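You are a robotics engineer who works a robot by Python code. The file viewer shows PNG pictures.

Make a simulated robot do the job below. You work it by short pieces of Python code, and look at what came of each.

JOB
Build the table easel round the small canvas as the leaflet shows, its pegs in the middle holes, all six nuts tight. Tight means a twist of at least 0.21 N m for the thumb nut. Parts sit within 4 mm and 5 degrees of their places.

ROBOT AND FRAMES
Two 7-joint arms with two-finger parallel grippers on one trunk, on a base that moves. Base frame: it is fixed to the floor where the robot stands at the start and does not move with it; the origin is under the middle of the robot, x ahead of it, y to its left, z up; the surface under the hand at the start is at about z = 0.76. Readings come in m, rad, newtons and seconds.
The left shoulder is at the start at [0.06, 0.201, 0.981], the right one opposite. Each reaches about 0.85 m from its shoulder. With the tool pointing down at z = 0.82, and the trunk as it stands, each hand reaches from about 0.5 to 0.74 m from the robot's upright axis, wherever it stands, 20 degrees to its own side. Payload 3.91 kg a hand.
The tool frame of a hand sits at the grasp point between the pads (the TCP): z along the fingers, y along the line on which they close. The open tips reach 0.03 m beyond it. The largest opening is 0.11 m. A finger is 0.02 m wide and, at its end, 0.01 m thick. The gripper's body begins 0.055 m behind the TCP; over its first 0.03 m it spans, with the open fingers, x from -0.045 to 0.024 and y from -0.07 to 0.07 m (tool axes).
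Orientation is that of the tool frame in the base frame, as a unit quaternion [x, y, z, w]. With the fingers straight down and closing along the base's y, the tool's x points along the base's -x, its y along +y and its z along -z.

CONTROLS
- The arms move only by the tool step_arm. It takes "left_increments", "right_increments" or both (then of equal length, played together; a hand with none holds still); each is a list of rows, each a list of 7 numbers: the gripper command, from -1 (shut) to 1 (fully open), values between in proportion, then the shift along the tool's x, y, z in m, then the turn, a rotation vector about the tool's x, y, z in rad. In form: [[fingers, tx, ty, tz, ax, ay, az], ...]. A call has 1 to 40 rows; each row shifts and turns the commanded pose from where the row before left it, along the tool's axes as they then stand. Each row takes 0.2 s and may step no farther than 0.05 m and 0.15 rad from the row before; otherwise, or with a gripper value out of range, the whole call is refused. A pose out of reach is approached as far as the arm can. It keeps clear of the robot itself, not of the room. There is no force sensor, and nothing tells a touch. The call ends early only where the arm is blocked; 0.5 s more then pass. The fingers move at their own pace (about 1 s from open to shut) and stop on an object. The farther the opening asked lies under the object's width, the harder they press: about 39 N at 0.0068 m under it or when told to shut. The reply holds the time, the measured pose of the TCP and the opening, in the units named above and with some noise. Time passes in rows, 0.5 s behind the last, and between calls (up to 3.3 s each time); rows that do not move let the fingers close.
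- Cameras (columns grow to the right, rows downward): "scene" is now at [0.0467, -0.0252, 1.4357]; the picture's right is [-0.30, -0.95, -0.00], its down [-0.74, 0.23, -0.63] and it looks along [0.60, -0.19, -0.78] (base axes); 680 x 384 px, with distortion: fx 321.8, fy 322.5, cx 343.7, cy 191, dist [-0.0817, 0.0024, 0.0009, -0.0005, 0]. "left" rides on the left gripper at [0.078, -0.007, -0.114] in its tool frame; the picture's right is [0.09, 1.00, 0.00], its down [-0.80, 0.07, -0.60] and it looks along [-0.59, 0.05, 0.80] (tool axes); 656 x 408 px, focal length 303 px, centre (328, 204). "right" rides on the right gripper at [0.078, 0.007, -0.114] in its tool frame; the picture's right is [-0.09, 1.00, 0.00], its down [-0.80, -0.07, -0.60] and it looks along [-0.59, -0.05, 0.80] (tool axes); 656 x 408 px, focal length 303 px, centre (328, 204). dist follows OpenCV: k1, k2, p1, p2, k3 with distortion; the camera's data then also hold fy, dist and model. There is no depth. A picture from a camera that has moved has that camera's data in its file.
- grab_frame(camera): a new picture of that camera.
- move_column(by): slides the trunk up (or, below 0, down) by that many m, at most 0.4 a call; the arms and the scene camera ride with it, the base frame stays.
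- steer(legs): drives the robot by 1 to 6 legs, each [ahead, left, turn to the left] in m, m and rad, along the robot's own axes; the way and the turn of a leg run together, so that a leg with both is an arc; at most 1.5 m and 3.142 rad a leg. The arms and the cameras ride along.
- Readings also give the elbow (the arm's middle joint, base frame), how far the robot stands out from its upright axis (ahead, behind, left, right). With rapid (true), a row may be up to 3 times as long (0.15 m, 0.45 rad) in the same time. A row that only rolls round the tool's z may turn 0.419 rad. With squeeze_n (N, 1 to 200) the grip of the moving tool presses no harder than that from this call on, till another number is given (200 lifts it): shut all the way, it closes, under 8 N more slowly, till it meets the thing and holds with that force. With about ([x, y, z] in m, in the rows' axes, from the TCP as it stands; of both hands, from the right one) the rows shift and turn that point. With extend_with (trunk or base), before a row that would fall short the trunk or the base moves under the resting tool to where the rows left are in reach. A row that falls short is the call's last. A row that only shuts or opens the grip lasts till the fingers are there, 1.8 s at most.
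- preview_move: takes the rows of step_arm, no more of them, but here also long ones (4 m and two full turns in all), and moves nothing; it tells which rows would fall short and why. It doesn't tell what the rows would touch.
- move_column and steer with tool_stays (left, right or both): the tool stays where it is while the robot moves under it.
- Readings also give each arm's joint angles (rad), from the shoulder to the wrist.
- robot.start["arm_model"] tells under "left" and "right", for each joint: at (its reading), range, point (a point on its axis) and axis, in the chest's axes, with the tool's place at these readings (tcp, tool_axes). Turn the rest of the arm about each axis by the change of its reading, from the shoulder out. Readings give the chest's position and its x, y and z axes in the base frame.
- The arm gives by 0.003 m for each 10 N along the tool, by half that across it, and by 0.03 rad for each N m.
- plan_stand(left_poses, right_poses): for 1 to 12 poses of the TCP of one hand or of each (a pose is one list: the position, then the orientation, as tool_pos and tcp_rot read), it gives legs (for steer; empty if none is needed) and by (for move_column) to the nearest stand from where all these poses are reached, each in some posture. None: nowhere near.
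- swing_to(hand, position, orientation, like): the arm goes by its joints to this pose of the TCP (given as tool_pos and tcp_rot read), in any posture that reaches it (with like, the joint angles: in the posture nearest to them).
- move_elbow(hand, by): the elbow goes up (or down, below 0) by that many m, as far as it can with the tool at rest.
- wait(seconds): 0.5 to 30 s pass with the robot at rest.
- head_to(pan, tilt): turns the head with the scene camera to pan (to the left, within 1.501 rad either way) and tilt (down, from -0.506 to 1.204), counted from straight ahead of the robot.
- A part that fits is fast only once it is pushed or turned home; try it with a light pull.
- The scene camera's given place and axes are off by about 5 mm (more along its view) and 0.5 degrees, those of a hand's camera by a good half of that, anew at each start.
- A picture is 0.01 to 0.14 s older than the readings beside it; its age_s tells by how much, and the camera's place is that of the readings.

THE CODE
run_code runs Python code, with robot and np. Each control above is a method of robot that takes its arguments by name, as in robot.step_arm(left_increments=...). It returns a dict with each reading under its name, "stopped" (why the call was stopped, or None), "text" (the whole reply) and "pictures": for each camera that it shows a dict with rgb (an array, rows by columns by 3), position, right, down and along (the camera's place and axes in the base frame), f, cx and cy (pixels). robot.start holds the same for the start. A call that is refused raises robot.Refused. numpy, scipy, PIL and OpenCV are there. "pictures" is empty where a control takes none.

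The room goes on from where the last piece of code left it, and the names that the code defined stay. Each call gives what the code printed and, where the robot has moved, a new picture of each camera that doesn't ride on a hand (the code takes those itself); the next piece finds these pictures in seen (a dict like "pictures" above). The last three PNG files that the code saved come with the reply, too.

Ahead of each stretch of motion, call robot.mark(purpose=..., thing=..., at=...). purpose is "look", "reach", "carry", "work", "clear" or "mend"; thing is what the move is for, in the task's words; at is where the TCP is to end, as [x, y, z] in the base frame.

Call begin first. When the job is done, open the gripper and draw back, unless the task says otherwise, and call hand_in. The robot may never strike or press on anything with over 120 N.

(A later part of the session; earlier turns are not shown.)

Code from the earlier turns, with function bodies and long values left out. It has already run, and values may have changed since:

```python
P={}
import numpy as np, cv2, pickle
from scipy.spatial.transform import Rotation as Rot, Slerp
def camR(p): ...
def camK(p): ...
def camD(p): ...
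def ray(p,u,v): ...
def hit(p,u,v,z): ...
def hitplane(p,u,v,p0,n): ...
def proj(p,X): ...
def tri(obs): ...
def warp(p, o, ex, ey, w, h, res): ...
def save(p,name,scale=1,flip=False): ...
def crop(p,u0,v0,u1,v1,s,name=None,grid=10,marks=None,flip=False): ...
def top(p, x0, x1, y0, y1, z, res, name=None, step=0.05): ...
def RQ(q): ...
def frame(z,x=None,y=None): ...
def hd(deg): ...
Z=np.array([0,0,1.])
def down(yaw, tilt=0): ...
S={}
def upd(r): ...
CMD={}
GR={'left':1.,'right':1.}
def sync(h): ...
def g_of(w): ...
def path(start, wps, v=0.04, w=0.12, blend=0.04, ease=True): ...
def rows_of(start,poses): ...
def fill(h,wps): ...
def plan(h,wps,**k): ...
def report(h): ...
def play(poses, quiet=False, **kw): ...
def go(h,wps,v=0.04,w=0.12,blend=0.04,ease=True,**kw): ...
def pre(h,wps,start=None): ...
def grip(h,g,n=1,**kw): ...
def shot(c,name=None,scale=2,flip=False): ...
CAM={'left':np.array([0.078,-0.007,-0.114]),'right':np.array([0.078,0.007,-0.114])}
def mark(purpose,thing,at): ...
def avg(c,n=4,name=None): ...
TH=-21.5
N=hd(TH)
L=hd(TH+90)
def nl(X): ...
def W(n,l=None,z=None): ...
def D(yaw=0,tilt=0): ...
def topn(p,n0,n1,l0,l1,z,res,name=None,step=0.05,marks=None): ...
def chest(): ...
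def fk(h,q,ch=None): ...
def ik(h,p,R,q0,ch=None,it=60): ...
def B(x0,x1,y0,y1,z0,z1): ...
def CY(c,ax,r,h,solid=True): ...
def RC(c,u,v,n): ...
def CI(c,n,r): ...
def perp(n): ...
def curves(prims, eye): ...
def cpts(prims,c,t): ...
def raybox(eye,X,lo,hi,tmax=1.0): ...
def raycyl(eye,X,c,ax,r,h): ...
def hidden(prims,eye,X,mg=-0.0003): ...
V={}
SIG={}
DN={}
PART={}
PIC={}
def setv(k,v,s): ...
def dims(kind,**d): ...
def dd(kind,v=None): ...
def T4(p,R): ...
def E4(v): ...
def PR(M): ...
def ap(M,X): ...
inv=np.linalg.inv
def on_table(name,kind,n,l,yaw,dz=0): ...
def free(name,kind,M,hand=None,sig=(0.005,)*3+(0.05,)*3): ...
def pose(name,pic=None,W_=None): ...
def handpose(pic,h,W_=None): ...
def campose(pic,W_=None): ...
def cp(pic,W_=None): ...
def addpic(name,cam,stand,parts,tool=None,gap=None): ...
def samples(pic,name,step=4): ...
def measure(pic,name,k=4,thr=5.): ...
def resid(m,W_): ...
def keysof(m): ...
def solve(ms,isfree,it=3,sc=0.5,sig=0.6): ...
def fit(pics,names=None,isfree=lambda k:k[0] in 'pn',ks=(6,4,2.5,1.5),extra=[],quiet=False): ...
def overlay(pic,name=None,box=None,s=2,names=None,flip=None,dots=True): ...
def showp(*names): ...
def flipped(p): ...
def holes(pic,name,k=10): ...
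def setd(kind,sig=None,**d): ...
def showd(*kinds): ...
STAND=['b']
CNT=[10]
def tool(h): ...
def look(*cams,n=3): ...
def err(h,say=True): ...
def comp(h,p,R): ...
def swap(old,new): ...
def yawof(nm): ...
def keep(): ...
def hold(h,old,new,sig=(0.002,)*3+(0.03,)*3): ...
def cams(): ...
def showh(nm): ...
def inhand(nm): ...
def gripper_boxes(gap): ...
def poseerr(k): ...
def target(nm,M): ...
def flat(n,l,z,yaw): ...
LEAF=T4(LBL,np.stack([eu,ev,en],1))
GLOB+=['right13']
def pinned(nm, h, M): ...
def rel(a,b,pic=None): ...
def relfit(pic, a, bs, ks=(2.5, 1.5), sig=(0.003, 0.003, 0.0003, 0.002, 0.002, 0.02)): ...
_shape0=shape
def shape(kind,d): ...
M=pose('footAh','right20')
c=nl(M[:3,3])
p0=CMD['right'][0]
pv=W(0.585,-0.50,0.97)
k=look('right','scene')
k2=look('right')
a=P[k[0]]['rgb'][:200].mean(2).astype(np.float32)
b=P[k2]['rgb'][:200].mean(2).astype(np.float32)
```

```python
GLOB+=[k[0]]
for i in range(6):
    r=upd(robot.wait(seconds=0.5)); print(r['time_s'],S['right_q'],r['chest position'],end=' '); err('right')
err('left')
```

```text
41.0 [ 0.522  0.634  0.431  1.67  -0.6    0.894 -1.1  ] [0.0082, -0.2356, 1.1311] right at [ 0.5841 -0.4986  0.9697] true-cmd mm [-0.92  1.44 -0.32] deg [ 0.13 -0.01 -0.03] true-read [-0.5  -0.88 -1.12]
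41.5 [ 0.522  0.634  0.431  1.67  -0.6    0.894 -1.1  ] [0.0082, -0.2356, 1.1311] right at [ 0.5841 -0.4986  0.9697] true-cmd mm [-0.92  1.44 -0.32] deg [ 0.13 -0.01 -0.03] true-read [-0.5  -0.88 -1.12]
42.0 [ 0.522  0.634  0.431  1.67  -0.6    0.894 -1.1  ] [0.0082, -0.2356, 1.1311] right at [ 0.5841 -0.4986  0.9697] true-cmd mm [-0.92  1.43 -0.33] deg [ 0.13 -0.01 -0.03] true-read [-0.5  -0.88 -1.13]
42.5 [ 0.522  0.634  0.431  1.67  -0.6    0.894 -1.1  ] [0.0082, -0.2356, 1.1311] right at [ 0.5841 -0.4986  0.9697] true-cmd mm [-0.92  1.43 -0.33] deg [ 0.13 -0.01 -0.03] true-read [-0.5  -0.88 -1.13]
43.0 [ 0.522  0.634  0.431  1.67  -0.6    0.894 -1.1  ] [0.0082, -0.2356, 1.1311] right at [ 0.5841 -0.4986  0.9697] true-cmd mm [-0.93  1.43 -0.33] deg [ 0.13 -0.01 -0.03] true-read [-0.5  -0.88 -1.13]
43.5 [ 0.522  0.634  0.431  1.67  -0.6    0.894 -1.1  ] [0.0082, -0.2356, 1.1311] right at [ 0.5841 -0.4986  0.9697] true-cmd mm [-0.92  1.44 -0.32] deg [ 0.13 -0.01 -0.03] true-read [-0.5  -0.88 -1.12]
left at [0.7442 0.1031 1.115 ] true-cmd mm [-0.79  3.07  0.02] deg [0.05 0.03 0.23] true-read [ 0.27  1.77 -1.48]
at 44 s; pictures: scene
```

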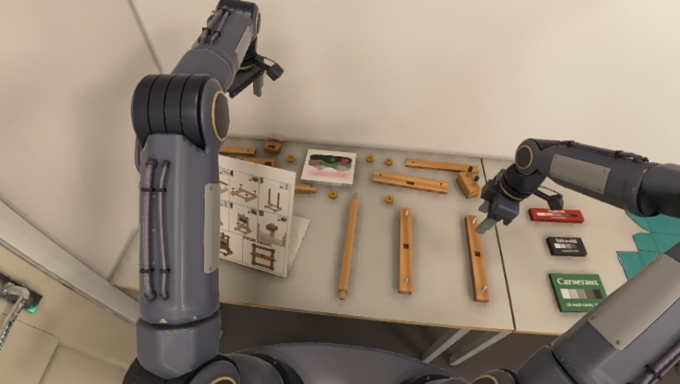

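```python
lib5=r'''
def stand():
    r=S['r']; x,y,th=r['robot x, y, heading']; c=np.array(r['chest position']); C=np.array(r['chest axes'])
    return nl(c)[:2],np.arctan2(C[0][1],C[0][0])
def drive(n,l,yaw=None,**kw):
    (n0,l0),th=stand(); d=W(n-n0,l-l0,0); dt=0 if yaw is None else np.radians(TH+yaw)-th
    a=th+dt/2; k=1 if abs(dt)<1e-6 else (dt/2)/np.sin(dt/2)
    leg=[float(k*(d[0]*np.cos(a)+d[1]*np.sin(a))),float(k*(-d[0]*np.sin(a)+d[1]*np.cos(a))),float(dt)]
    r=upd(robot.steer(legs=[leg],**kw))
    if r['stopped']: print('STOPPED',r['text'])
    for h in('left','right'): sync(h)
    STAND[0]=STAND[0]+'x' if len(STAND[0])<1 else 's%d'%CNT[0]
    setv('s:'+STAND[0],np.zeros(6),[0.0005,0.0005,0.0002,0.0002,0.0002,0.0005])
    print('stand',stand()[0],np.degrees(stand()[1])-TH,'z',r['chest position'][2],'L',nl(S['left'][0]),'R',nl(S['right'][0]),'t',r['time_s'])
    return r
def chest_at(n,l,yaw=0.6,z=None):
    return W(n,l,z or chest()[0][2]),Rot.from_euler('z',TH+yaw,degrees=True).as_matrix()
def segd(a,b,pts):
    ab=b-a; t=np.clip(((pts-a)@ab)/(ab@ab),0,1); return np.linalg.norm(pts-(a+t[:,None]*ab),axis=1).min()
def leafpts():
    U,Vv=np.meshgrid(np.linspace(0,0.42,43),np.linspace(0,0.298,31)); return ap(LEAF,np.stack([U.ravel(),Vv.ravel(),0*U.ravel()],1))
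def armclear(h,q,ch=None,pts=None):
    t,T,J,_=fk(h,q,ch); pts=leafpts() if pts is None else pts; z=T.apply(Z)
    cam=t+T.apply(CAM[h]); o=dict(up=segd(J[1],J[3],pts)-0.065,fore=segd(J[3],J[5],pts)-0.06,wrist=segd(J[5],t-z*0.12,pts)-0.05,cam=segd(cam,t-z*0.15,pts)-0.03)
    x=T.inv().apply(pts-t); o['body']=np.linalg.norm(np.maximum(0,np.maximum(np.array([-0.045,-0.058,-0.125])-x,x-np.array([0.025,0.058,-0.053]))),axis=1).min()
    return {k:round(float(v),3) for k,v in o.items()}
def simpath(h,wps,ch=None,q0=None,start=None,pts=None,v=0.04):
    q=S[h+'_q'] if q0 is None else q0; st=start or (CMD[h][0],CMD[h][1],GR[h]); worst={}; em=0; qs=[]
    w2=[]; p,R,g=st
    for w_ in wps:
        w_=list(w_)+[None]*(3-len(w_)); p=p if w_[0] is None else w_[0]; R=R if w_[1] is None else w_[1]; w2.append((p,R,0))
    for p,R,g in path((st[0],st[1],0),w2,v=v):
        q,e=ik(h,p,R,q,ch); em=max(em,e); qs.append(q)
        for k,x in armclear(h,q,ch,pts).items(): worst[k]=min(worst.get(k,9),x)
    print(h,'err %.4f'%em,'q',q.round(2),'elbow',nl(fk(h,q,ch)[2][3]).round(3),worst); return q
'''
open('lib5.py','w').write(lib5); exec(lib5)
print(stand())
mark('reach','slats',W(0.77,-0.405,0.97))
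r=drive(0.28,-0.12,tool_stays='left')
print(r['text'])
k=look('left','right','scene')
fit(k,isfree=lambda k:k[0] in'ns',ks=(4,2,1.5)); print(V['s:'+STAND[0]]*1000); poseerr(k[0]); poseerr(k[1])
overlay(k[1],'a.png')
```

```text
(array([ 0.094 , -0.2162]), np.float64(-0.36581684616041865))
stand [ 0.2767 -0.1195] 0.7125974787401859 z 1.1308 L [0.7406 0.104  1.116 ] R [ 0.7691 -0.4017  0.9717] t 48.4
time_s: 48.4
left_tool_pos: [0.7272, -0.1747, 1.116]
left_tcp_rot: [-0.395, 0.911, 0.049, 0.111]
left_finger_gap: 0.1101
left_joint angles: [-0.7, 0.438, -0.618, 1.698, -0.379, 1.086, 1.477]
left_elbow: [0.4511, -0.0668, 1.4503]
right_tool_pos: [0.5684, -0.6556, 0.9717]
right_tcp_rot: [-0.451, 0.89, 0.032, 0.062]
right_finger_gap: 0.0523
right_joint angles: [0.522, 0.635, 0.431, 1.667, -0.6, 0.895, -1.1]
right_elbow: [0.2942, -0.6605, 1.3506]
trunk travel left (down, up): [-0.575, 0.015]
robot x, y, heading: [0.2113, -0.2098, -0.36]
stands out: [0.548, 0.287, 0.298, 0.464]
chest position: [0.2136, -0.2126, 1.1308]
chest axes: [[0.9349, -0.3549, -0.0019], [0.3549, 0.9349, 0.0006], [0.0016, -0.0012, 1.0]]
head pan, tilt: [0.099, 0.92]
left23 624 med|r| 0.11; right23 779 med|r| 0.15; scene23 493 med|r| 0.14; 
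[-0.1547 -0.0094 -0.0247 -0.0095  0.0167  0.3189]
left23 | -cam [-0.59  0.29 -0.04] [0.03 0.13 0.01] | -read [-0.47  0.47  0.45] [ 0.06 -0.05  0.01] | -cmd [-0.47  0.47  0.45] [ 0.06 -0.05  0.01] sd [0.24 0.25 0.22]
right23 | -cam [0.29 0.05 0.06] [-0.04 -0.03 -0.  ] | -read [ 0.49  0.3  -1.51] [-0.01 -0.08 -0.17] | -cmd [ 0.49  0.3  -1.51] [-0.01 -0.08 -0.17] sd [0.24 0.24 0.2 ]
at 48 s; pictures: scene, a.png
```

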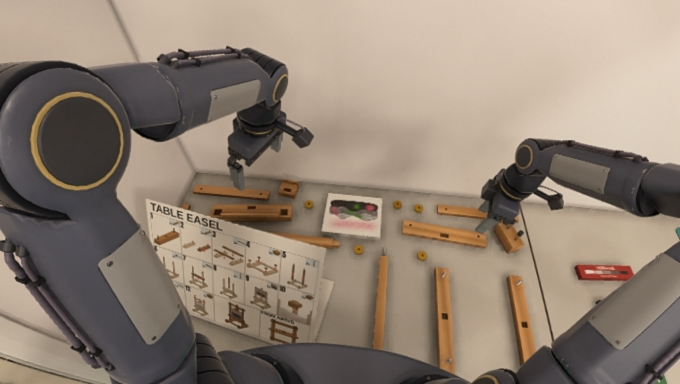

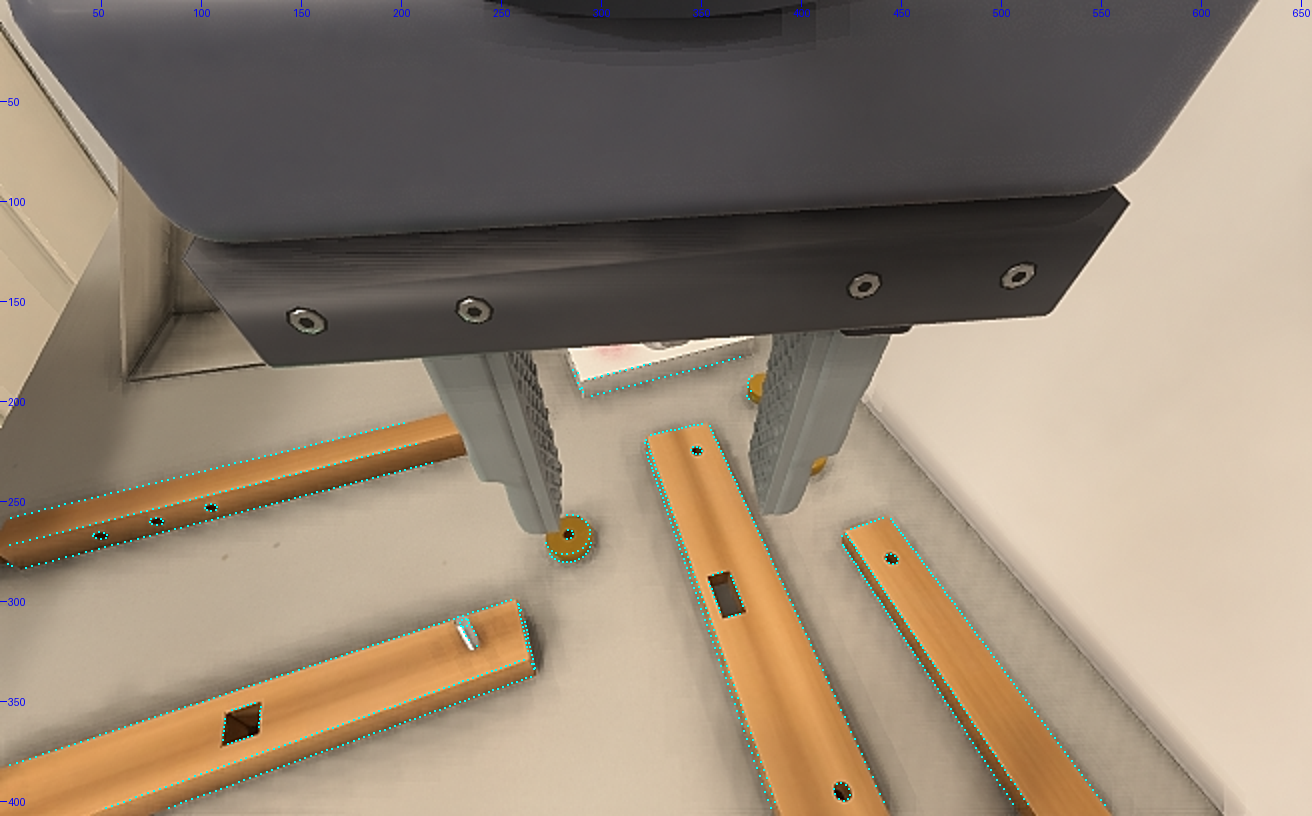

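```python
PIC['scene23']['mask']=[[(0,0),(320,0),(320,160),(240,190),(150,200),(190,384),(0,384)],[(478,180),(680,100),(680,384),(520,384),(560,300),(478,222)]]
GLOB+=k
ms=fit(GLOB,isfree=lambda k:k[0]!='f',ks=(2,1.5),quiet=True); cams(); showd('foot','slat','bar','ledge','mast','clamp'); showp('slatA','slatB','footL','footR','mast','ledge','upB'); rel('footL','footR'); keep()
TZ=V['table'][0]
f=flipped(cp('right23'))
for uv in[(610,405),(520,298),(440,205)]: print(nl(hit(f,*uv,TZ)))
MA=pose('slatA'); MB=pose('slatB')
RA=Rot.from_rotvec(L*np.radians(-3))*D(yawof('slatA'),20); print(nl(RA.apply(Z)))
pA=ap(MA,[0.03,0,0.005])-RA.apply(Z)*0.03
RB=D(yawof('slatB')-180,20); pB=ap(MB,[-0.03,0,0.005])-RB.apply(Z)*0.03
print(nl(pA),nl(pB),nl(pB+RB.apply(CAM['left'])))
wR=[(pA+Z*0.10-N*0.03,RA,g_of(0.05)),(pA+Z*0.06-N*0.003,RA)]
wL=[(W(0.80,0.15,1.07),D(-10,10),g_of(0.07)),(pB+Z*0.14-N*0.03,RB,g_of(0.05)),(pB+Z*0.06,RB)]
simpath('right',wR+[(pA,)]); simpath('left',wL+[(pB,)]); pre('right',wR+[(pA,)]); pre('left',wL+[(pB,)])
overlay('left23','a.png')
```

```text
table
[ 0.7576  0.0003 -0.0005]
('left', array([-2.3 , -3.52, -3.77, -0.23,  7.21, -4.4 ]))
('right', array([ 0.18, -0.48, -4.36, -0.86,  5.64,  1.61]))
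('scene', array([  2.91,   1.87,   1.79,   6.16,   4.33, -13.12]))
foot L=259.7 W=33.4 H=21.4 sx=106.1 rs=2.0 hs=22.3 m=15.1 my=15.1 mx=-0.0
slat L=250.0 W=30.0 H=11.4 hx=100.0 rh=3.4
bar L=243.5 W=44.1 H=13.5 hx=99.9 hy=-7.1 rh=3.5 sy=9.4 sl=25.0 sw=13.1
ledge L=243.1 W=51.0 H=23.6 ll=171.7 lo=4.2 lw=7.7 lh=10.3 sy=13.1 sl=24.4 sw=12.5 hx=99.9 hy=-3.4 h=22.7 hw=22.6
mast L=240.0 W=24.3 H=11.1
clamp L=53.9 W=45.3 H=19.7 lw=6.3 lh=14.9 sy=-7.9 sl=24.6 sw=12.4
slatA [ 0.9172 -0.4681  0.7578] ypr [89.69  0.    0.  ] sd [0.4 0.4 1.8]
slatB [0.8999 0.3125 0.7574] ypr [91.07  0.    0.  ] sd [0.6 0.6 2.4]
footL [ 0.5853 -0.3418  0.7577] ypr [0.21 0.   0.  ] sd [0.3 0.2 1.2]
footR [ 0.5836 -0.5416  0.7577] ypr [-0.03  0.    0.  ] sd [0.3 0.2 1.8]
mast [0.7127 0.4326 0.7573] ypr [2.16 0.   0.  ] sd [1.8 0.9 4.3]
ledge [0.8264 0.22   0.7575] ypr [-82.54   0.     0.  ] sd [0.5 0.6 1.7]
upB [ 0.7563 -0.0369  0.7576] ypr [90.76  0.    0.  ] sd [0.4 0.7 1.7]
footR in footL [  -2.38 -199.82    0.09] ypr [-0.23  0.    0.  ]
[ 0.9854 -0.5181  0.7576]
[ 0.9876 -0.4121  0.7576]
[ 0.9885 -0.259   0.7576]
[ 0.051   0.342  -0.9383]
[ 0.9159 -0.4484  0.791 ] [0.9003 0.2928 0.7906] [0.8912 0.4049 0.8711]
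right err 0.0001 q [ 0.56  1.43  0.54  0.62 -0.57  1.13 -1.81] elbow [ 0.624 -0.499  1.116] {'up': 0.322, 'fore': 0.387, 'wrist': 0.366, 'cam': 0.395, 'body': 0.332}
left err 0.0001 q [ 0.51  1.57  0.2   0.15 -0.21  1.42 -2.04] elbow [0.626 0.242 1.075] {'up': -0.002, 'fore': -0.018, 'wrist': 0.134, 'cam': 0.091, 'body': 0.117}
every row is in reach
every row is in reach
at 48 s; pictures: scene, a.png
```

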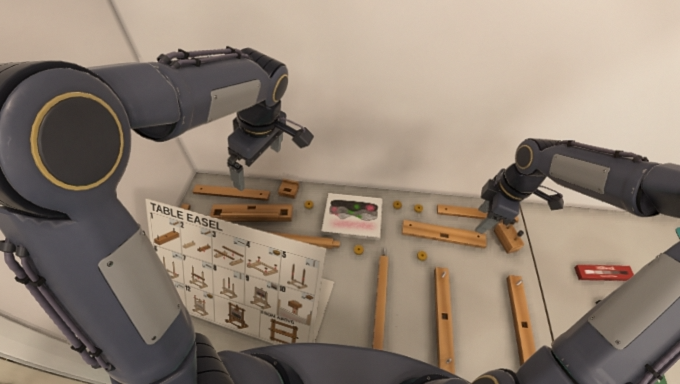

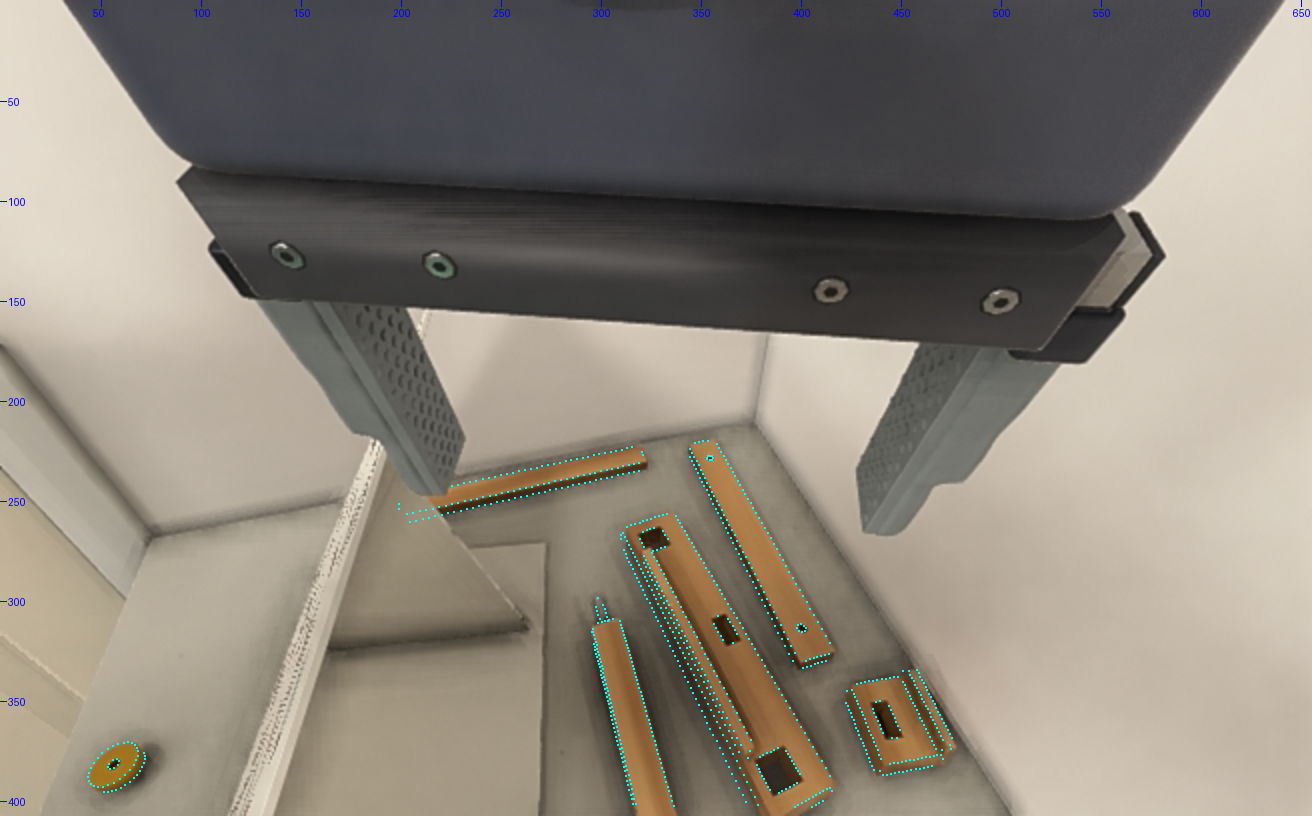

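```python
RA=D(yawof('slatA'),20); pA=ap(MA,[0.03,0,0.005])-RA.apply(Z)*0.03
for off,tl in((0.03,20),(0.02,22),(0.0,25)):
    RB=D(yawof('slatB'),tl); pB=ap(MB,[off,0,0.005])-RB.apply(Z)*0.03
    wL=[(pB+Z*0.2-N*0.05-L*0.04,RB,g_of(0.05)),(pB+Z*0.06,RB)]
    print(nl(pB)); simpath('left',wL+[(pB,)])
```

```text
[0.8995 0.3322 0.7906]
left err 0.0000 q [ 0.18  1.43 -0.58  0.68 -0.14  0.9   1.44] elbow [0.661 0.16  1.155] {'up': 0.069, 'fore': 0.058, 'wrist': 0.154, 'cam': 0.162, 'body': 0.115}
[0.8997 0.3213 0.7903]
left err 0.0000 q [ 0.14  1.43 -0.59  0.71 -0.17  0.88  1.49] elbow [0.664 0.148 1.158] {'up': 0.072, 'fore': 0.062, 'wrist': 0.154, 'cam': 0.161, 'body': 0.115}
[0.9001 0.2998 0.7896]
left err 0.0000 q [ 0.08  1.45 -0.62  0.76 -0.22  0.86  1.59] elbow [0.667 0.126 1.161] {'up': 0.074, 'fore': 0.067, 'wrist': 0.156, 'cam': 0.161, 'body': 0.116}
at 48 s; pictures: none, as the robot has not moved
```

```python
RB=D(yawof('slatB'),22); pB=ap(MB,[0.02,0,0.005])-RB.apply(Z)*0.03
RA=D(yawof('slatA'),22); pA=ap(MA,[0.02,0,0.005])-RA.apply(Z)*0.03
wL=[(pB+Z*0.22-N*0.06-L*0.05,RB,g_of(0.05)),(pB+Z*0.09-N*0.005,RB)]
wR=[(pA+Z*0.12-N*0.04,RA,g_of(0.05)),(pA+Z*0.09-N*0.005,RA)]
mark('reach','slats',pA)
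pl=plan('left',wL,v=0.035); pr_=plan('right',wR,v=0.02)
r=play({'left':pl,'right':pr_}); print(nl(r['left_elbow']),r['chest position']); print(armclear('left',S['left_q']))
k=look('left','right','scene')
fit(k[:2],isfree=lambda k:k[0] in'n',ks=(4,2,1.5)); poseerr(k[0]); poseerr(k[1])
overlay(k[0],'a.png'); overlay(k[1],'b.png')
simpath('left',[(pB,)])
```

```text
left pos [ 0.9478 -0.0293  0.8793] err mm [-2.4 -0.3 -1. ] rot err deg [ 0.01 -0.06  0.26] gap 0.0499 q [ 0.04  1.22 -0.61  0.9  -0.18  0.91  1.46] t 51.5
right pos [ 0.6809 -0.7608  0.8805] err mm [ 0.5  1.  -0.1] rot err deg [-0.2  -0.13  0.03] gap 0.0502 q [ 0.55  1.25  0.55  0.68 -0.5   1.29 -1.77] t 51.5
[0.6502 0.14   1.236 ] [0.216, -0.212, 1.1316]
{'up': 0.137, 'fore': 0.121, 'wrist': 0.18, 'cam': 0.201, 'body': 0.164}
left24 536 med|r| 0.20; right24 633 med|r| 0.18; 
left24 | -cam [ 0.63 -0.95 -2.02] [-0.1  -0.14 -0.01] | -read [ 1.22  1.01 -0.15] [-0.05 -0.2   0.03] | -cmd [-0.93 -0.15 -1.1 ] [-0.02 -0.25  0.3 ] sd [0.13 0.1  0.18]
right24 | -cam [-0.46 -0.07 -0.36] [-0.02  0.01  0.08] | -read [ 0.02  0.12 -2.1 ] [ 0.18  0.17 -0.1 ] | -cmd [ 0.09  1.17 -2.22] [ 0.05 -0.03 -0.07] sd [0.1  0.09 0.17]
left err 0.0000 q [ 0.13  1.43 -0.6   0.73 -0.17  0.87  1.5 ] elbow [0.666 0.148 1.161] {'up': 0.074, 'fore': 0.064, 'wrist': 0.184, 'cam': 0.204, 'body': 0.168}
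at 52 s; pictures: scene, a.png, b.png
```

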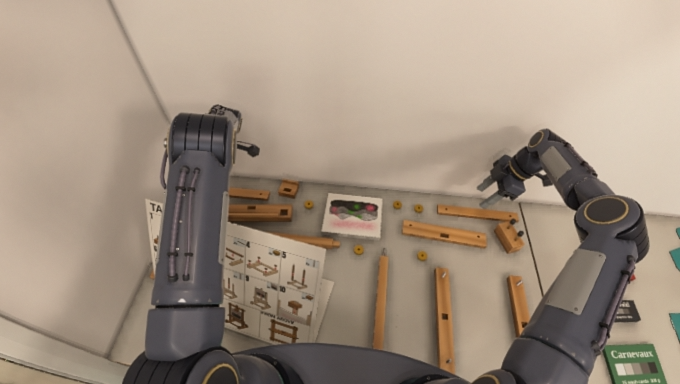

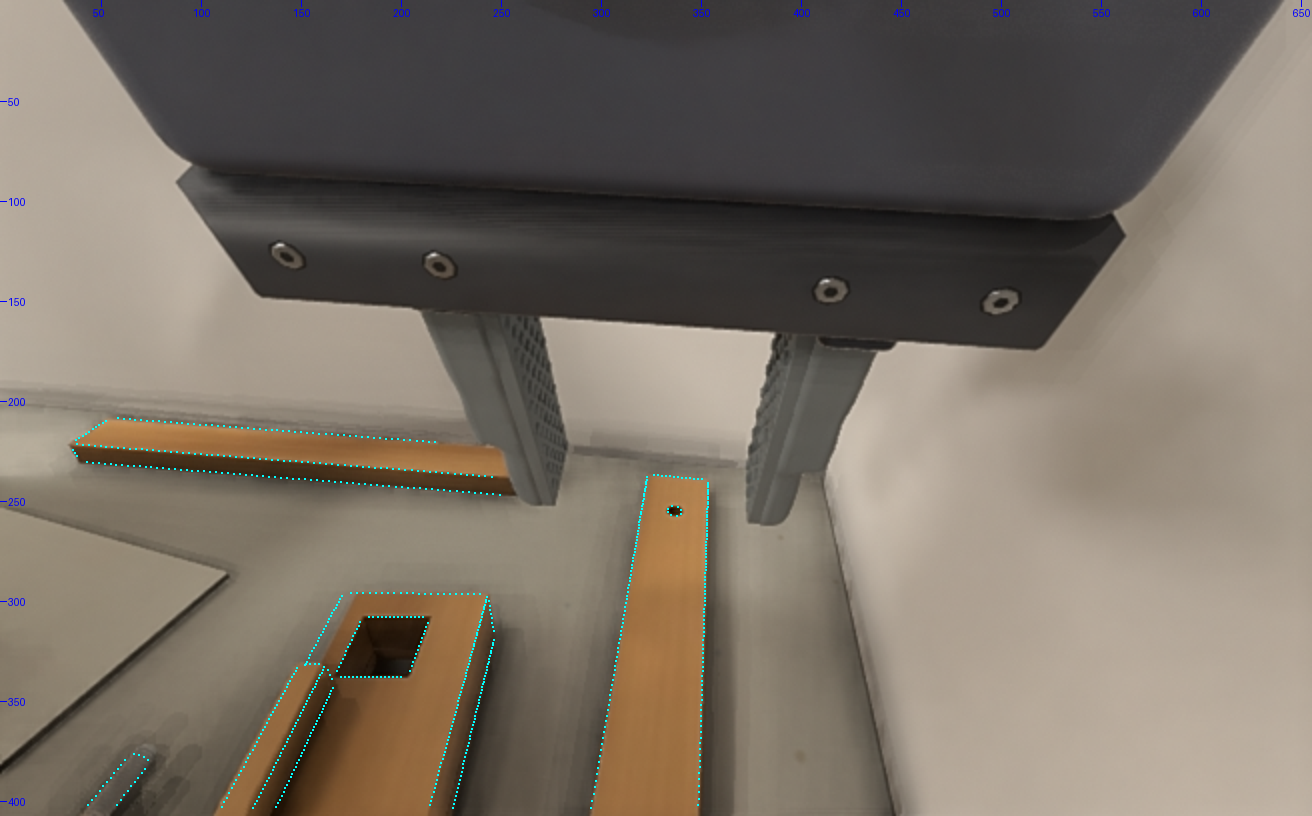

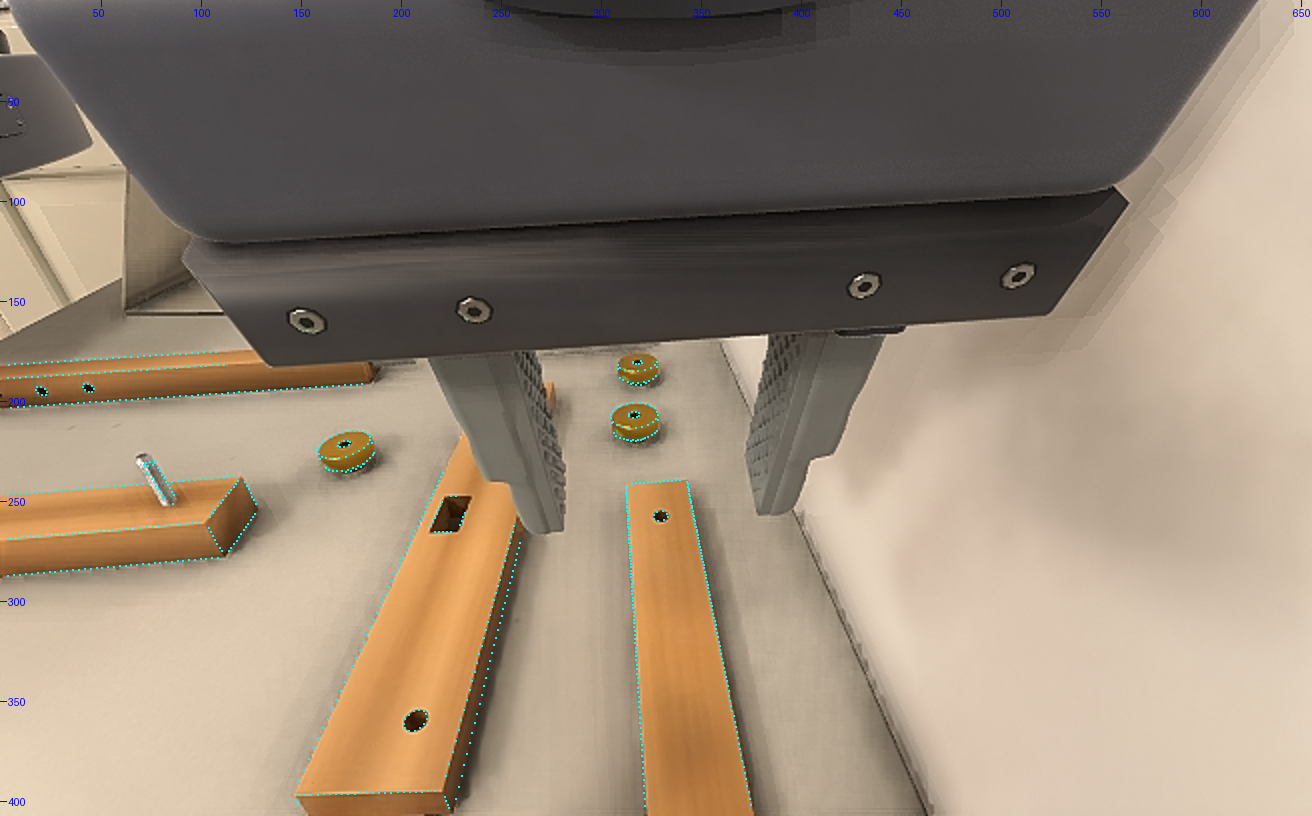

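```python
GLOB+=k[:2]
ms=fit(GLOB,isfree=lambda k:k[0]!='f',ks=(2,1.5),quiet=True); cams(); showp('slatA','slatB','mast'); showd('mast'); TZ=V['table'][0]
print(nl(hit(flipped(cp('right24')),465,405,TZ)),nl(hit(flipped(cp('left24')),448,405,TZ)))
MA=pose('slatA'); MB=pose('slatB')
RB=D(yawof('slatB'),22); pB=ap(MB,[0.02,0,0.006])-RB.apply(Z)*0.03
RA=D(yawof('slatA'),22); pA=ap(MA,[0.02,0,0.006])-RA.apply(Z)*0.03
r=play({'left':plan('left',[(pB+Z*0.03,RB),(pB,RB)],v=0.02,blend=0.03),'right':plan('right',[(pA+Z*0.03,RA),(pA,RA)],v=0.02,blend=0.03)})
err('left'); err('right'); print(nl(r['left_elbow']),armclear('left',S['left_q']))
k=look('left','right'); fit(k,isfree=lambda k:k[0] in'n',ks=(4,2,1.5)); poseerr(k[0]); poseerr(k[1])
for h,kk,nm in(('left',k[0],'slatB'),('right',k[1],'slatA')):
    M=inv(pose(nm))@handpose(kk,h); print(h,'tip centre in slat',ap(M,[0,0,0.03])*1000)
overlay(k[0],'a.png'); overlay(k[1],'b.png')
```

```text
table
[ 0.7585  0.0003 -0.0003]
('left', array([-2.68, -5.34, -4.87, -4.27,  8.64, -4.81]))
('right', array([ 0.15,  0.15, -4.88, -0.81,  6.07,  1.07]))
('scene', array([  2.93,   1.67,   1.4 ,   6.28,   4.18, -13.87]))
slatA [ 0.9174 -0.4681  0.7586] ypr [89.79  0.    0.  ] sd [0.3 0.3 1.5]
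slatB [0.8991 0.3129 0.7584] ypr [91.15  0.    0.  ] sd [0.5 0.5 1.7]
mast [0.7107 0.433  0.7583] ypr [2.29 0.   0.  ] sd [0.7 0.6 2.8]
mast L=242.0 W=24.3 H=11.3
[ 0.9864 -0.4932  0.7585] [0.9746 0.3015 0.7585]
left pos [ 0.956  -0.0293  0.7921] err mm [ 1.7  0.8 -0.1] rot err deg [-0.15 -0.04  0.18] gap 0.0499 q [ 0.13  1.42 -0.6   0.74 -0.17  0.86  1.49] t 53.3
right pos [ 0.685  -0.7639  0.7914] err mm [-0.2 -0.3 -1.1] rot err deg [-0.17  0.03 -0.04] gap 0.0502 q [ 0.53  1.48  0.52  0.45 -0.51  1.27 -1.87] t 53.3
left at [0.8996 0.3215 0.7926] true-cmd mm [ 0.69 -0.25  0.41] deg [-0.09 -0.07  0.17] true-read [-0.6  -1.66  0.54]
right at [ 0.9169 -0.4599  0.7902] true-cmd mm [-0.56 -0.52 -2.22] deg [ 0.07  0.11 -0.12] true-read [-0.45 -0.2  -1.16]
[0.6647 0.1469 1.1652] {'up': 0.077, 'fore': 0.066, 'wrist': 0.192, 'cam': 0.222, 'body': 0.194}
left25 603 med|r| 0.30; right25 510 med|r| 0.30; 
left25 | -cam [-0.82  1.52  0.42] [-0.01 -0.05 -0.  ] | -read [-1.42 -0.14  0.96] [ 0.03 -0.03 -0.01] | -cmd [-0.13  1.27  0.84] [-0.1  -0.12  0.17] sd [0.06 0.07 0.1 ]
right25 | -cam [0.82 0.28 0.1 ] [-0.04 -0.06 -0.1 ] | -read [ 0.37  0.07 -1.05] [ 0.19  0.09 -0.18] | -cmd [ 0.26 -0.24 -2.12] [ 0.03  0.05 -0.22] sd [0.08 0.06 0.13]
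left tip centre in slat [21.2231  0.0814  6.8161]
right tip centre in slat [19.7705 -0.2835  3.8883]
at 53 s; pictures: scene, a.png, b.png
```

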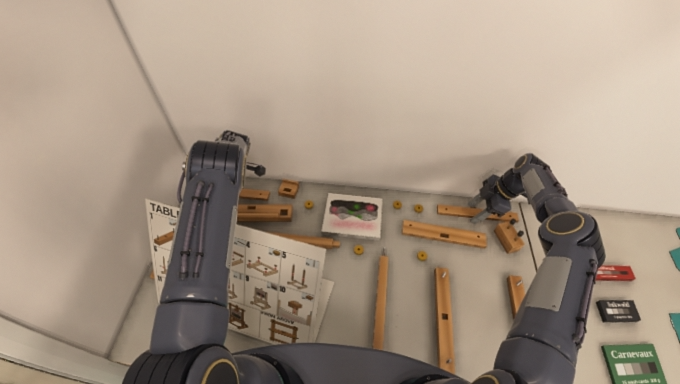

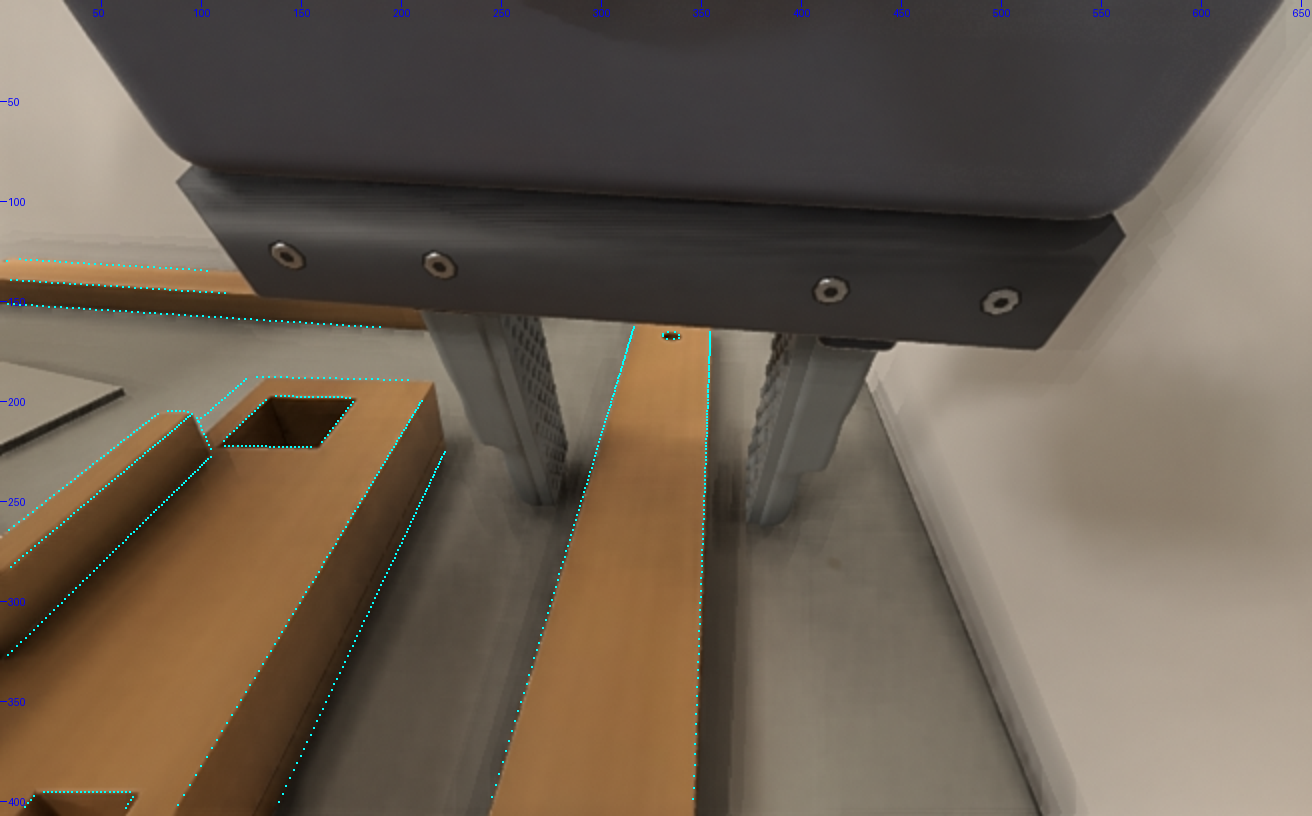

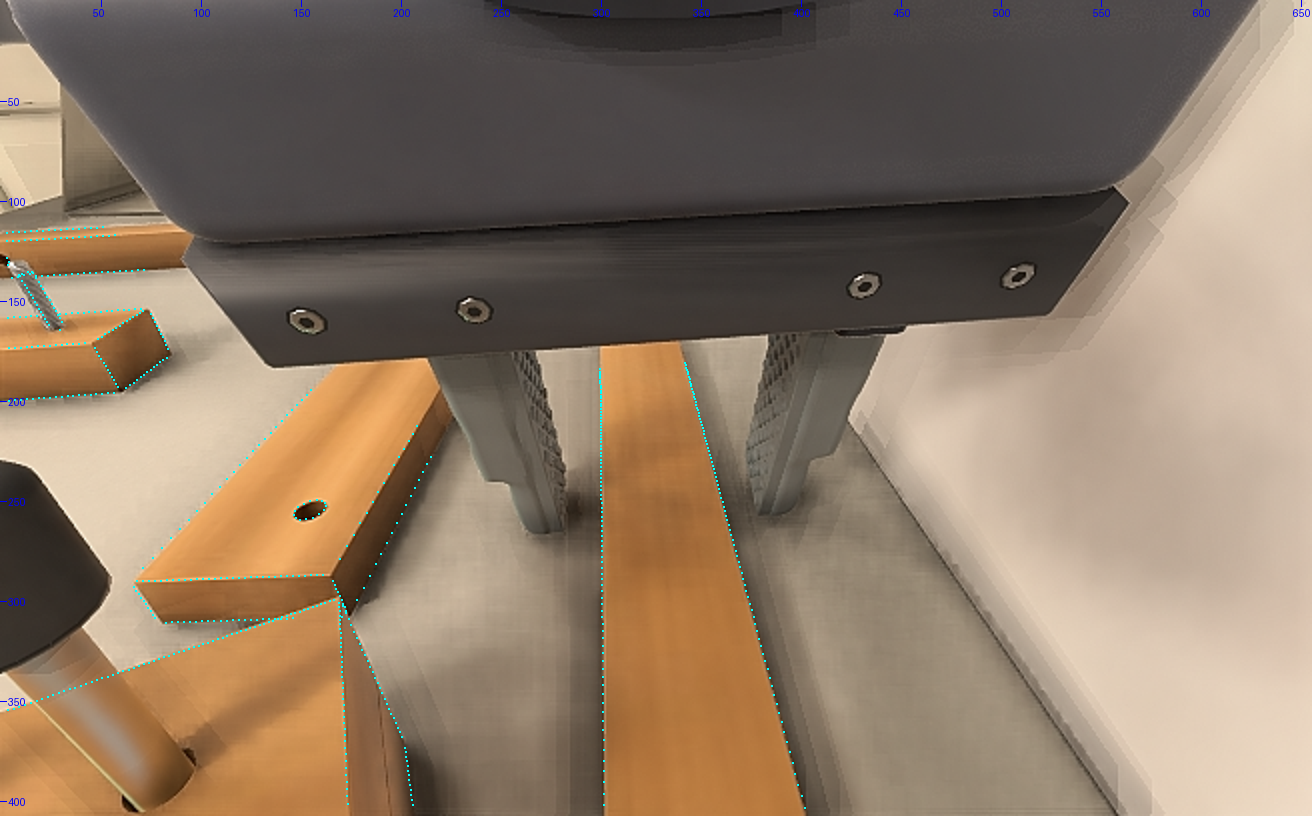

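```python
GLOB+=k
play({'left':plan('left',[(CMD['left'][0]+W(0,0.004,-0.0018),None,g_of(0.04))],v=0.004,ease=False),'right':plan('right',[(CMD['right'][0]+W(0,0.011,0.001),None,g_of(0.04))],v=0.006,ease=False)},quiet=True)
play({h:[(CMD[h][0],CMD[h][1],g_of(0.018))] for h in('left','right')})
def pin(h,old,new,axis=1):
    # part held between the pads: its own axis `axis` lies along the tool's y, its middle at y=0
    M=inv(tool(h))@pose(old); a=M[:3,axis]; s=np.sign(a[1]); Rc=Rot.align_vectors([[0,s,0]],[a])[0].as_matrix()
    M2=T4(M[:3,3],Rc@M[:3,:3]); M2[1,3]=0
    sig=np.array([0.003]*3+[0.001]*3); sig[axis]=0.00005; sig[3+axis]=0.02
    free(new,PART[old]['kind'],M2,hand=h,sig=sig); swap(old,new)
pin('left','slatB','slatBh'); pin('right','slatA','slatAh')
mark('carry','slats',pA+W(-0.12,0,0.17))
pl=plan('left',[(CMD['left'][0]+Z*0.04-N*0.003,),(CMD['left'][0]+W(-0.06,-0.06,0.16),),(W(0.80,0.10,1.10),)],v=0.035)
pr_=plan('right',[(CMD['right'][0]+Z*0.05-N*0.003,),(CMD['right'][0]+W(-0.01,0,0.12),),(W(0.86,-0.40,0.93),)],v=0.02)
r=play({'left':pl,'right':pr_})
k=look('left','right')
fit(k,names=['slatAh','slatBh'],isfree=lambda k:k[0] in'p',ks=(4,2,1.5)); showh('slatAh'); showh('slatBh')
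overlay(k[0],'a.png'); overlay(k[1],'b.png')
```

```text
left pos [ 0.9564 -0.0267  0.7927] err mm [ 0.6 -0.3  2.3] rot err deg [-0.05  0.03  0.2 ] gap 0.0292 q [ 0.14  1.42 -0.6   0.73 -0.16  0.87  1.48] t 55.1
right pos [ 0.6917 -0.7537  0.7934] err mm [ 2.5 -0.3 -0.1] rot err deg [-0.06  0.1  -0.12] gap 0.0287 q [ 0.53  1.46  0.52  0.5  -0.51  1.25 -1.84] t 55.1
left pos [ 0.7799 -0.2012  1.0997] err mm [-1.1 -1.  -0.3] rot err deg [0.1 0.  0.2] gap 0.0292 q [-0.69  0.75 -0.74  1.41 -0.27  1.21  1.78] t 58.3
right pos [ 0.6535 -0.6875  0.9301] err mm [-0.1 -0.1  0.1] rot err deg [ 0.02  0.15 -0.  ] gap 0.0287 q [ 0.59  1.    0.57  1.17 -0.49  1.11 -1.57] t 58.3
left26 85 med|r| 1.24; right26 114 med|r| 0.13; 
slatAh in hand [31.18  0.03 25.4 ] axes [[-0.9242, 0.0001, 0.3819], [0.0001, 1.0, 0.0001], [-0.3819, 0.0001, -0.9242]] moved [-0.03  0.03 -0.92 -0.12  6.34  0.1 ] sd [3.   0.04 0.44 0.99 9.19 0.9 ]
slatBh in hand [22.65 -0.02 30.76] axes [[-0.9295, -0.0003, 0.3688], [-0.0003, 1.0, 0.0001], [-0.3688, -0.0001, -0.9295]] moved [ 3.39 -0.02 -3.28  0.07 -3.61 -0.31] sd [2.41 0.05 0.6  1.   8.51 0.98]
at 58 s; pictures: scene, a.png, b.png
```

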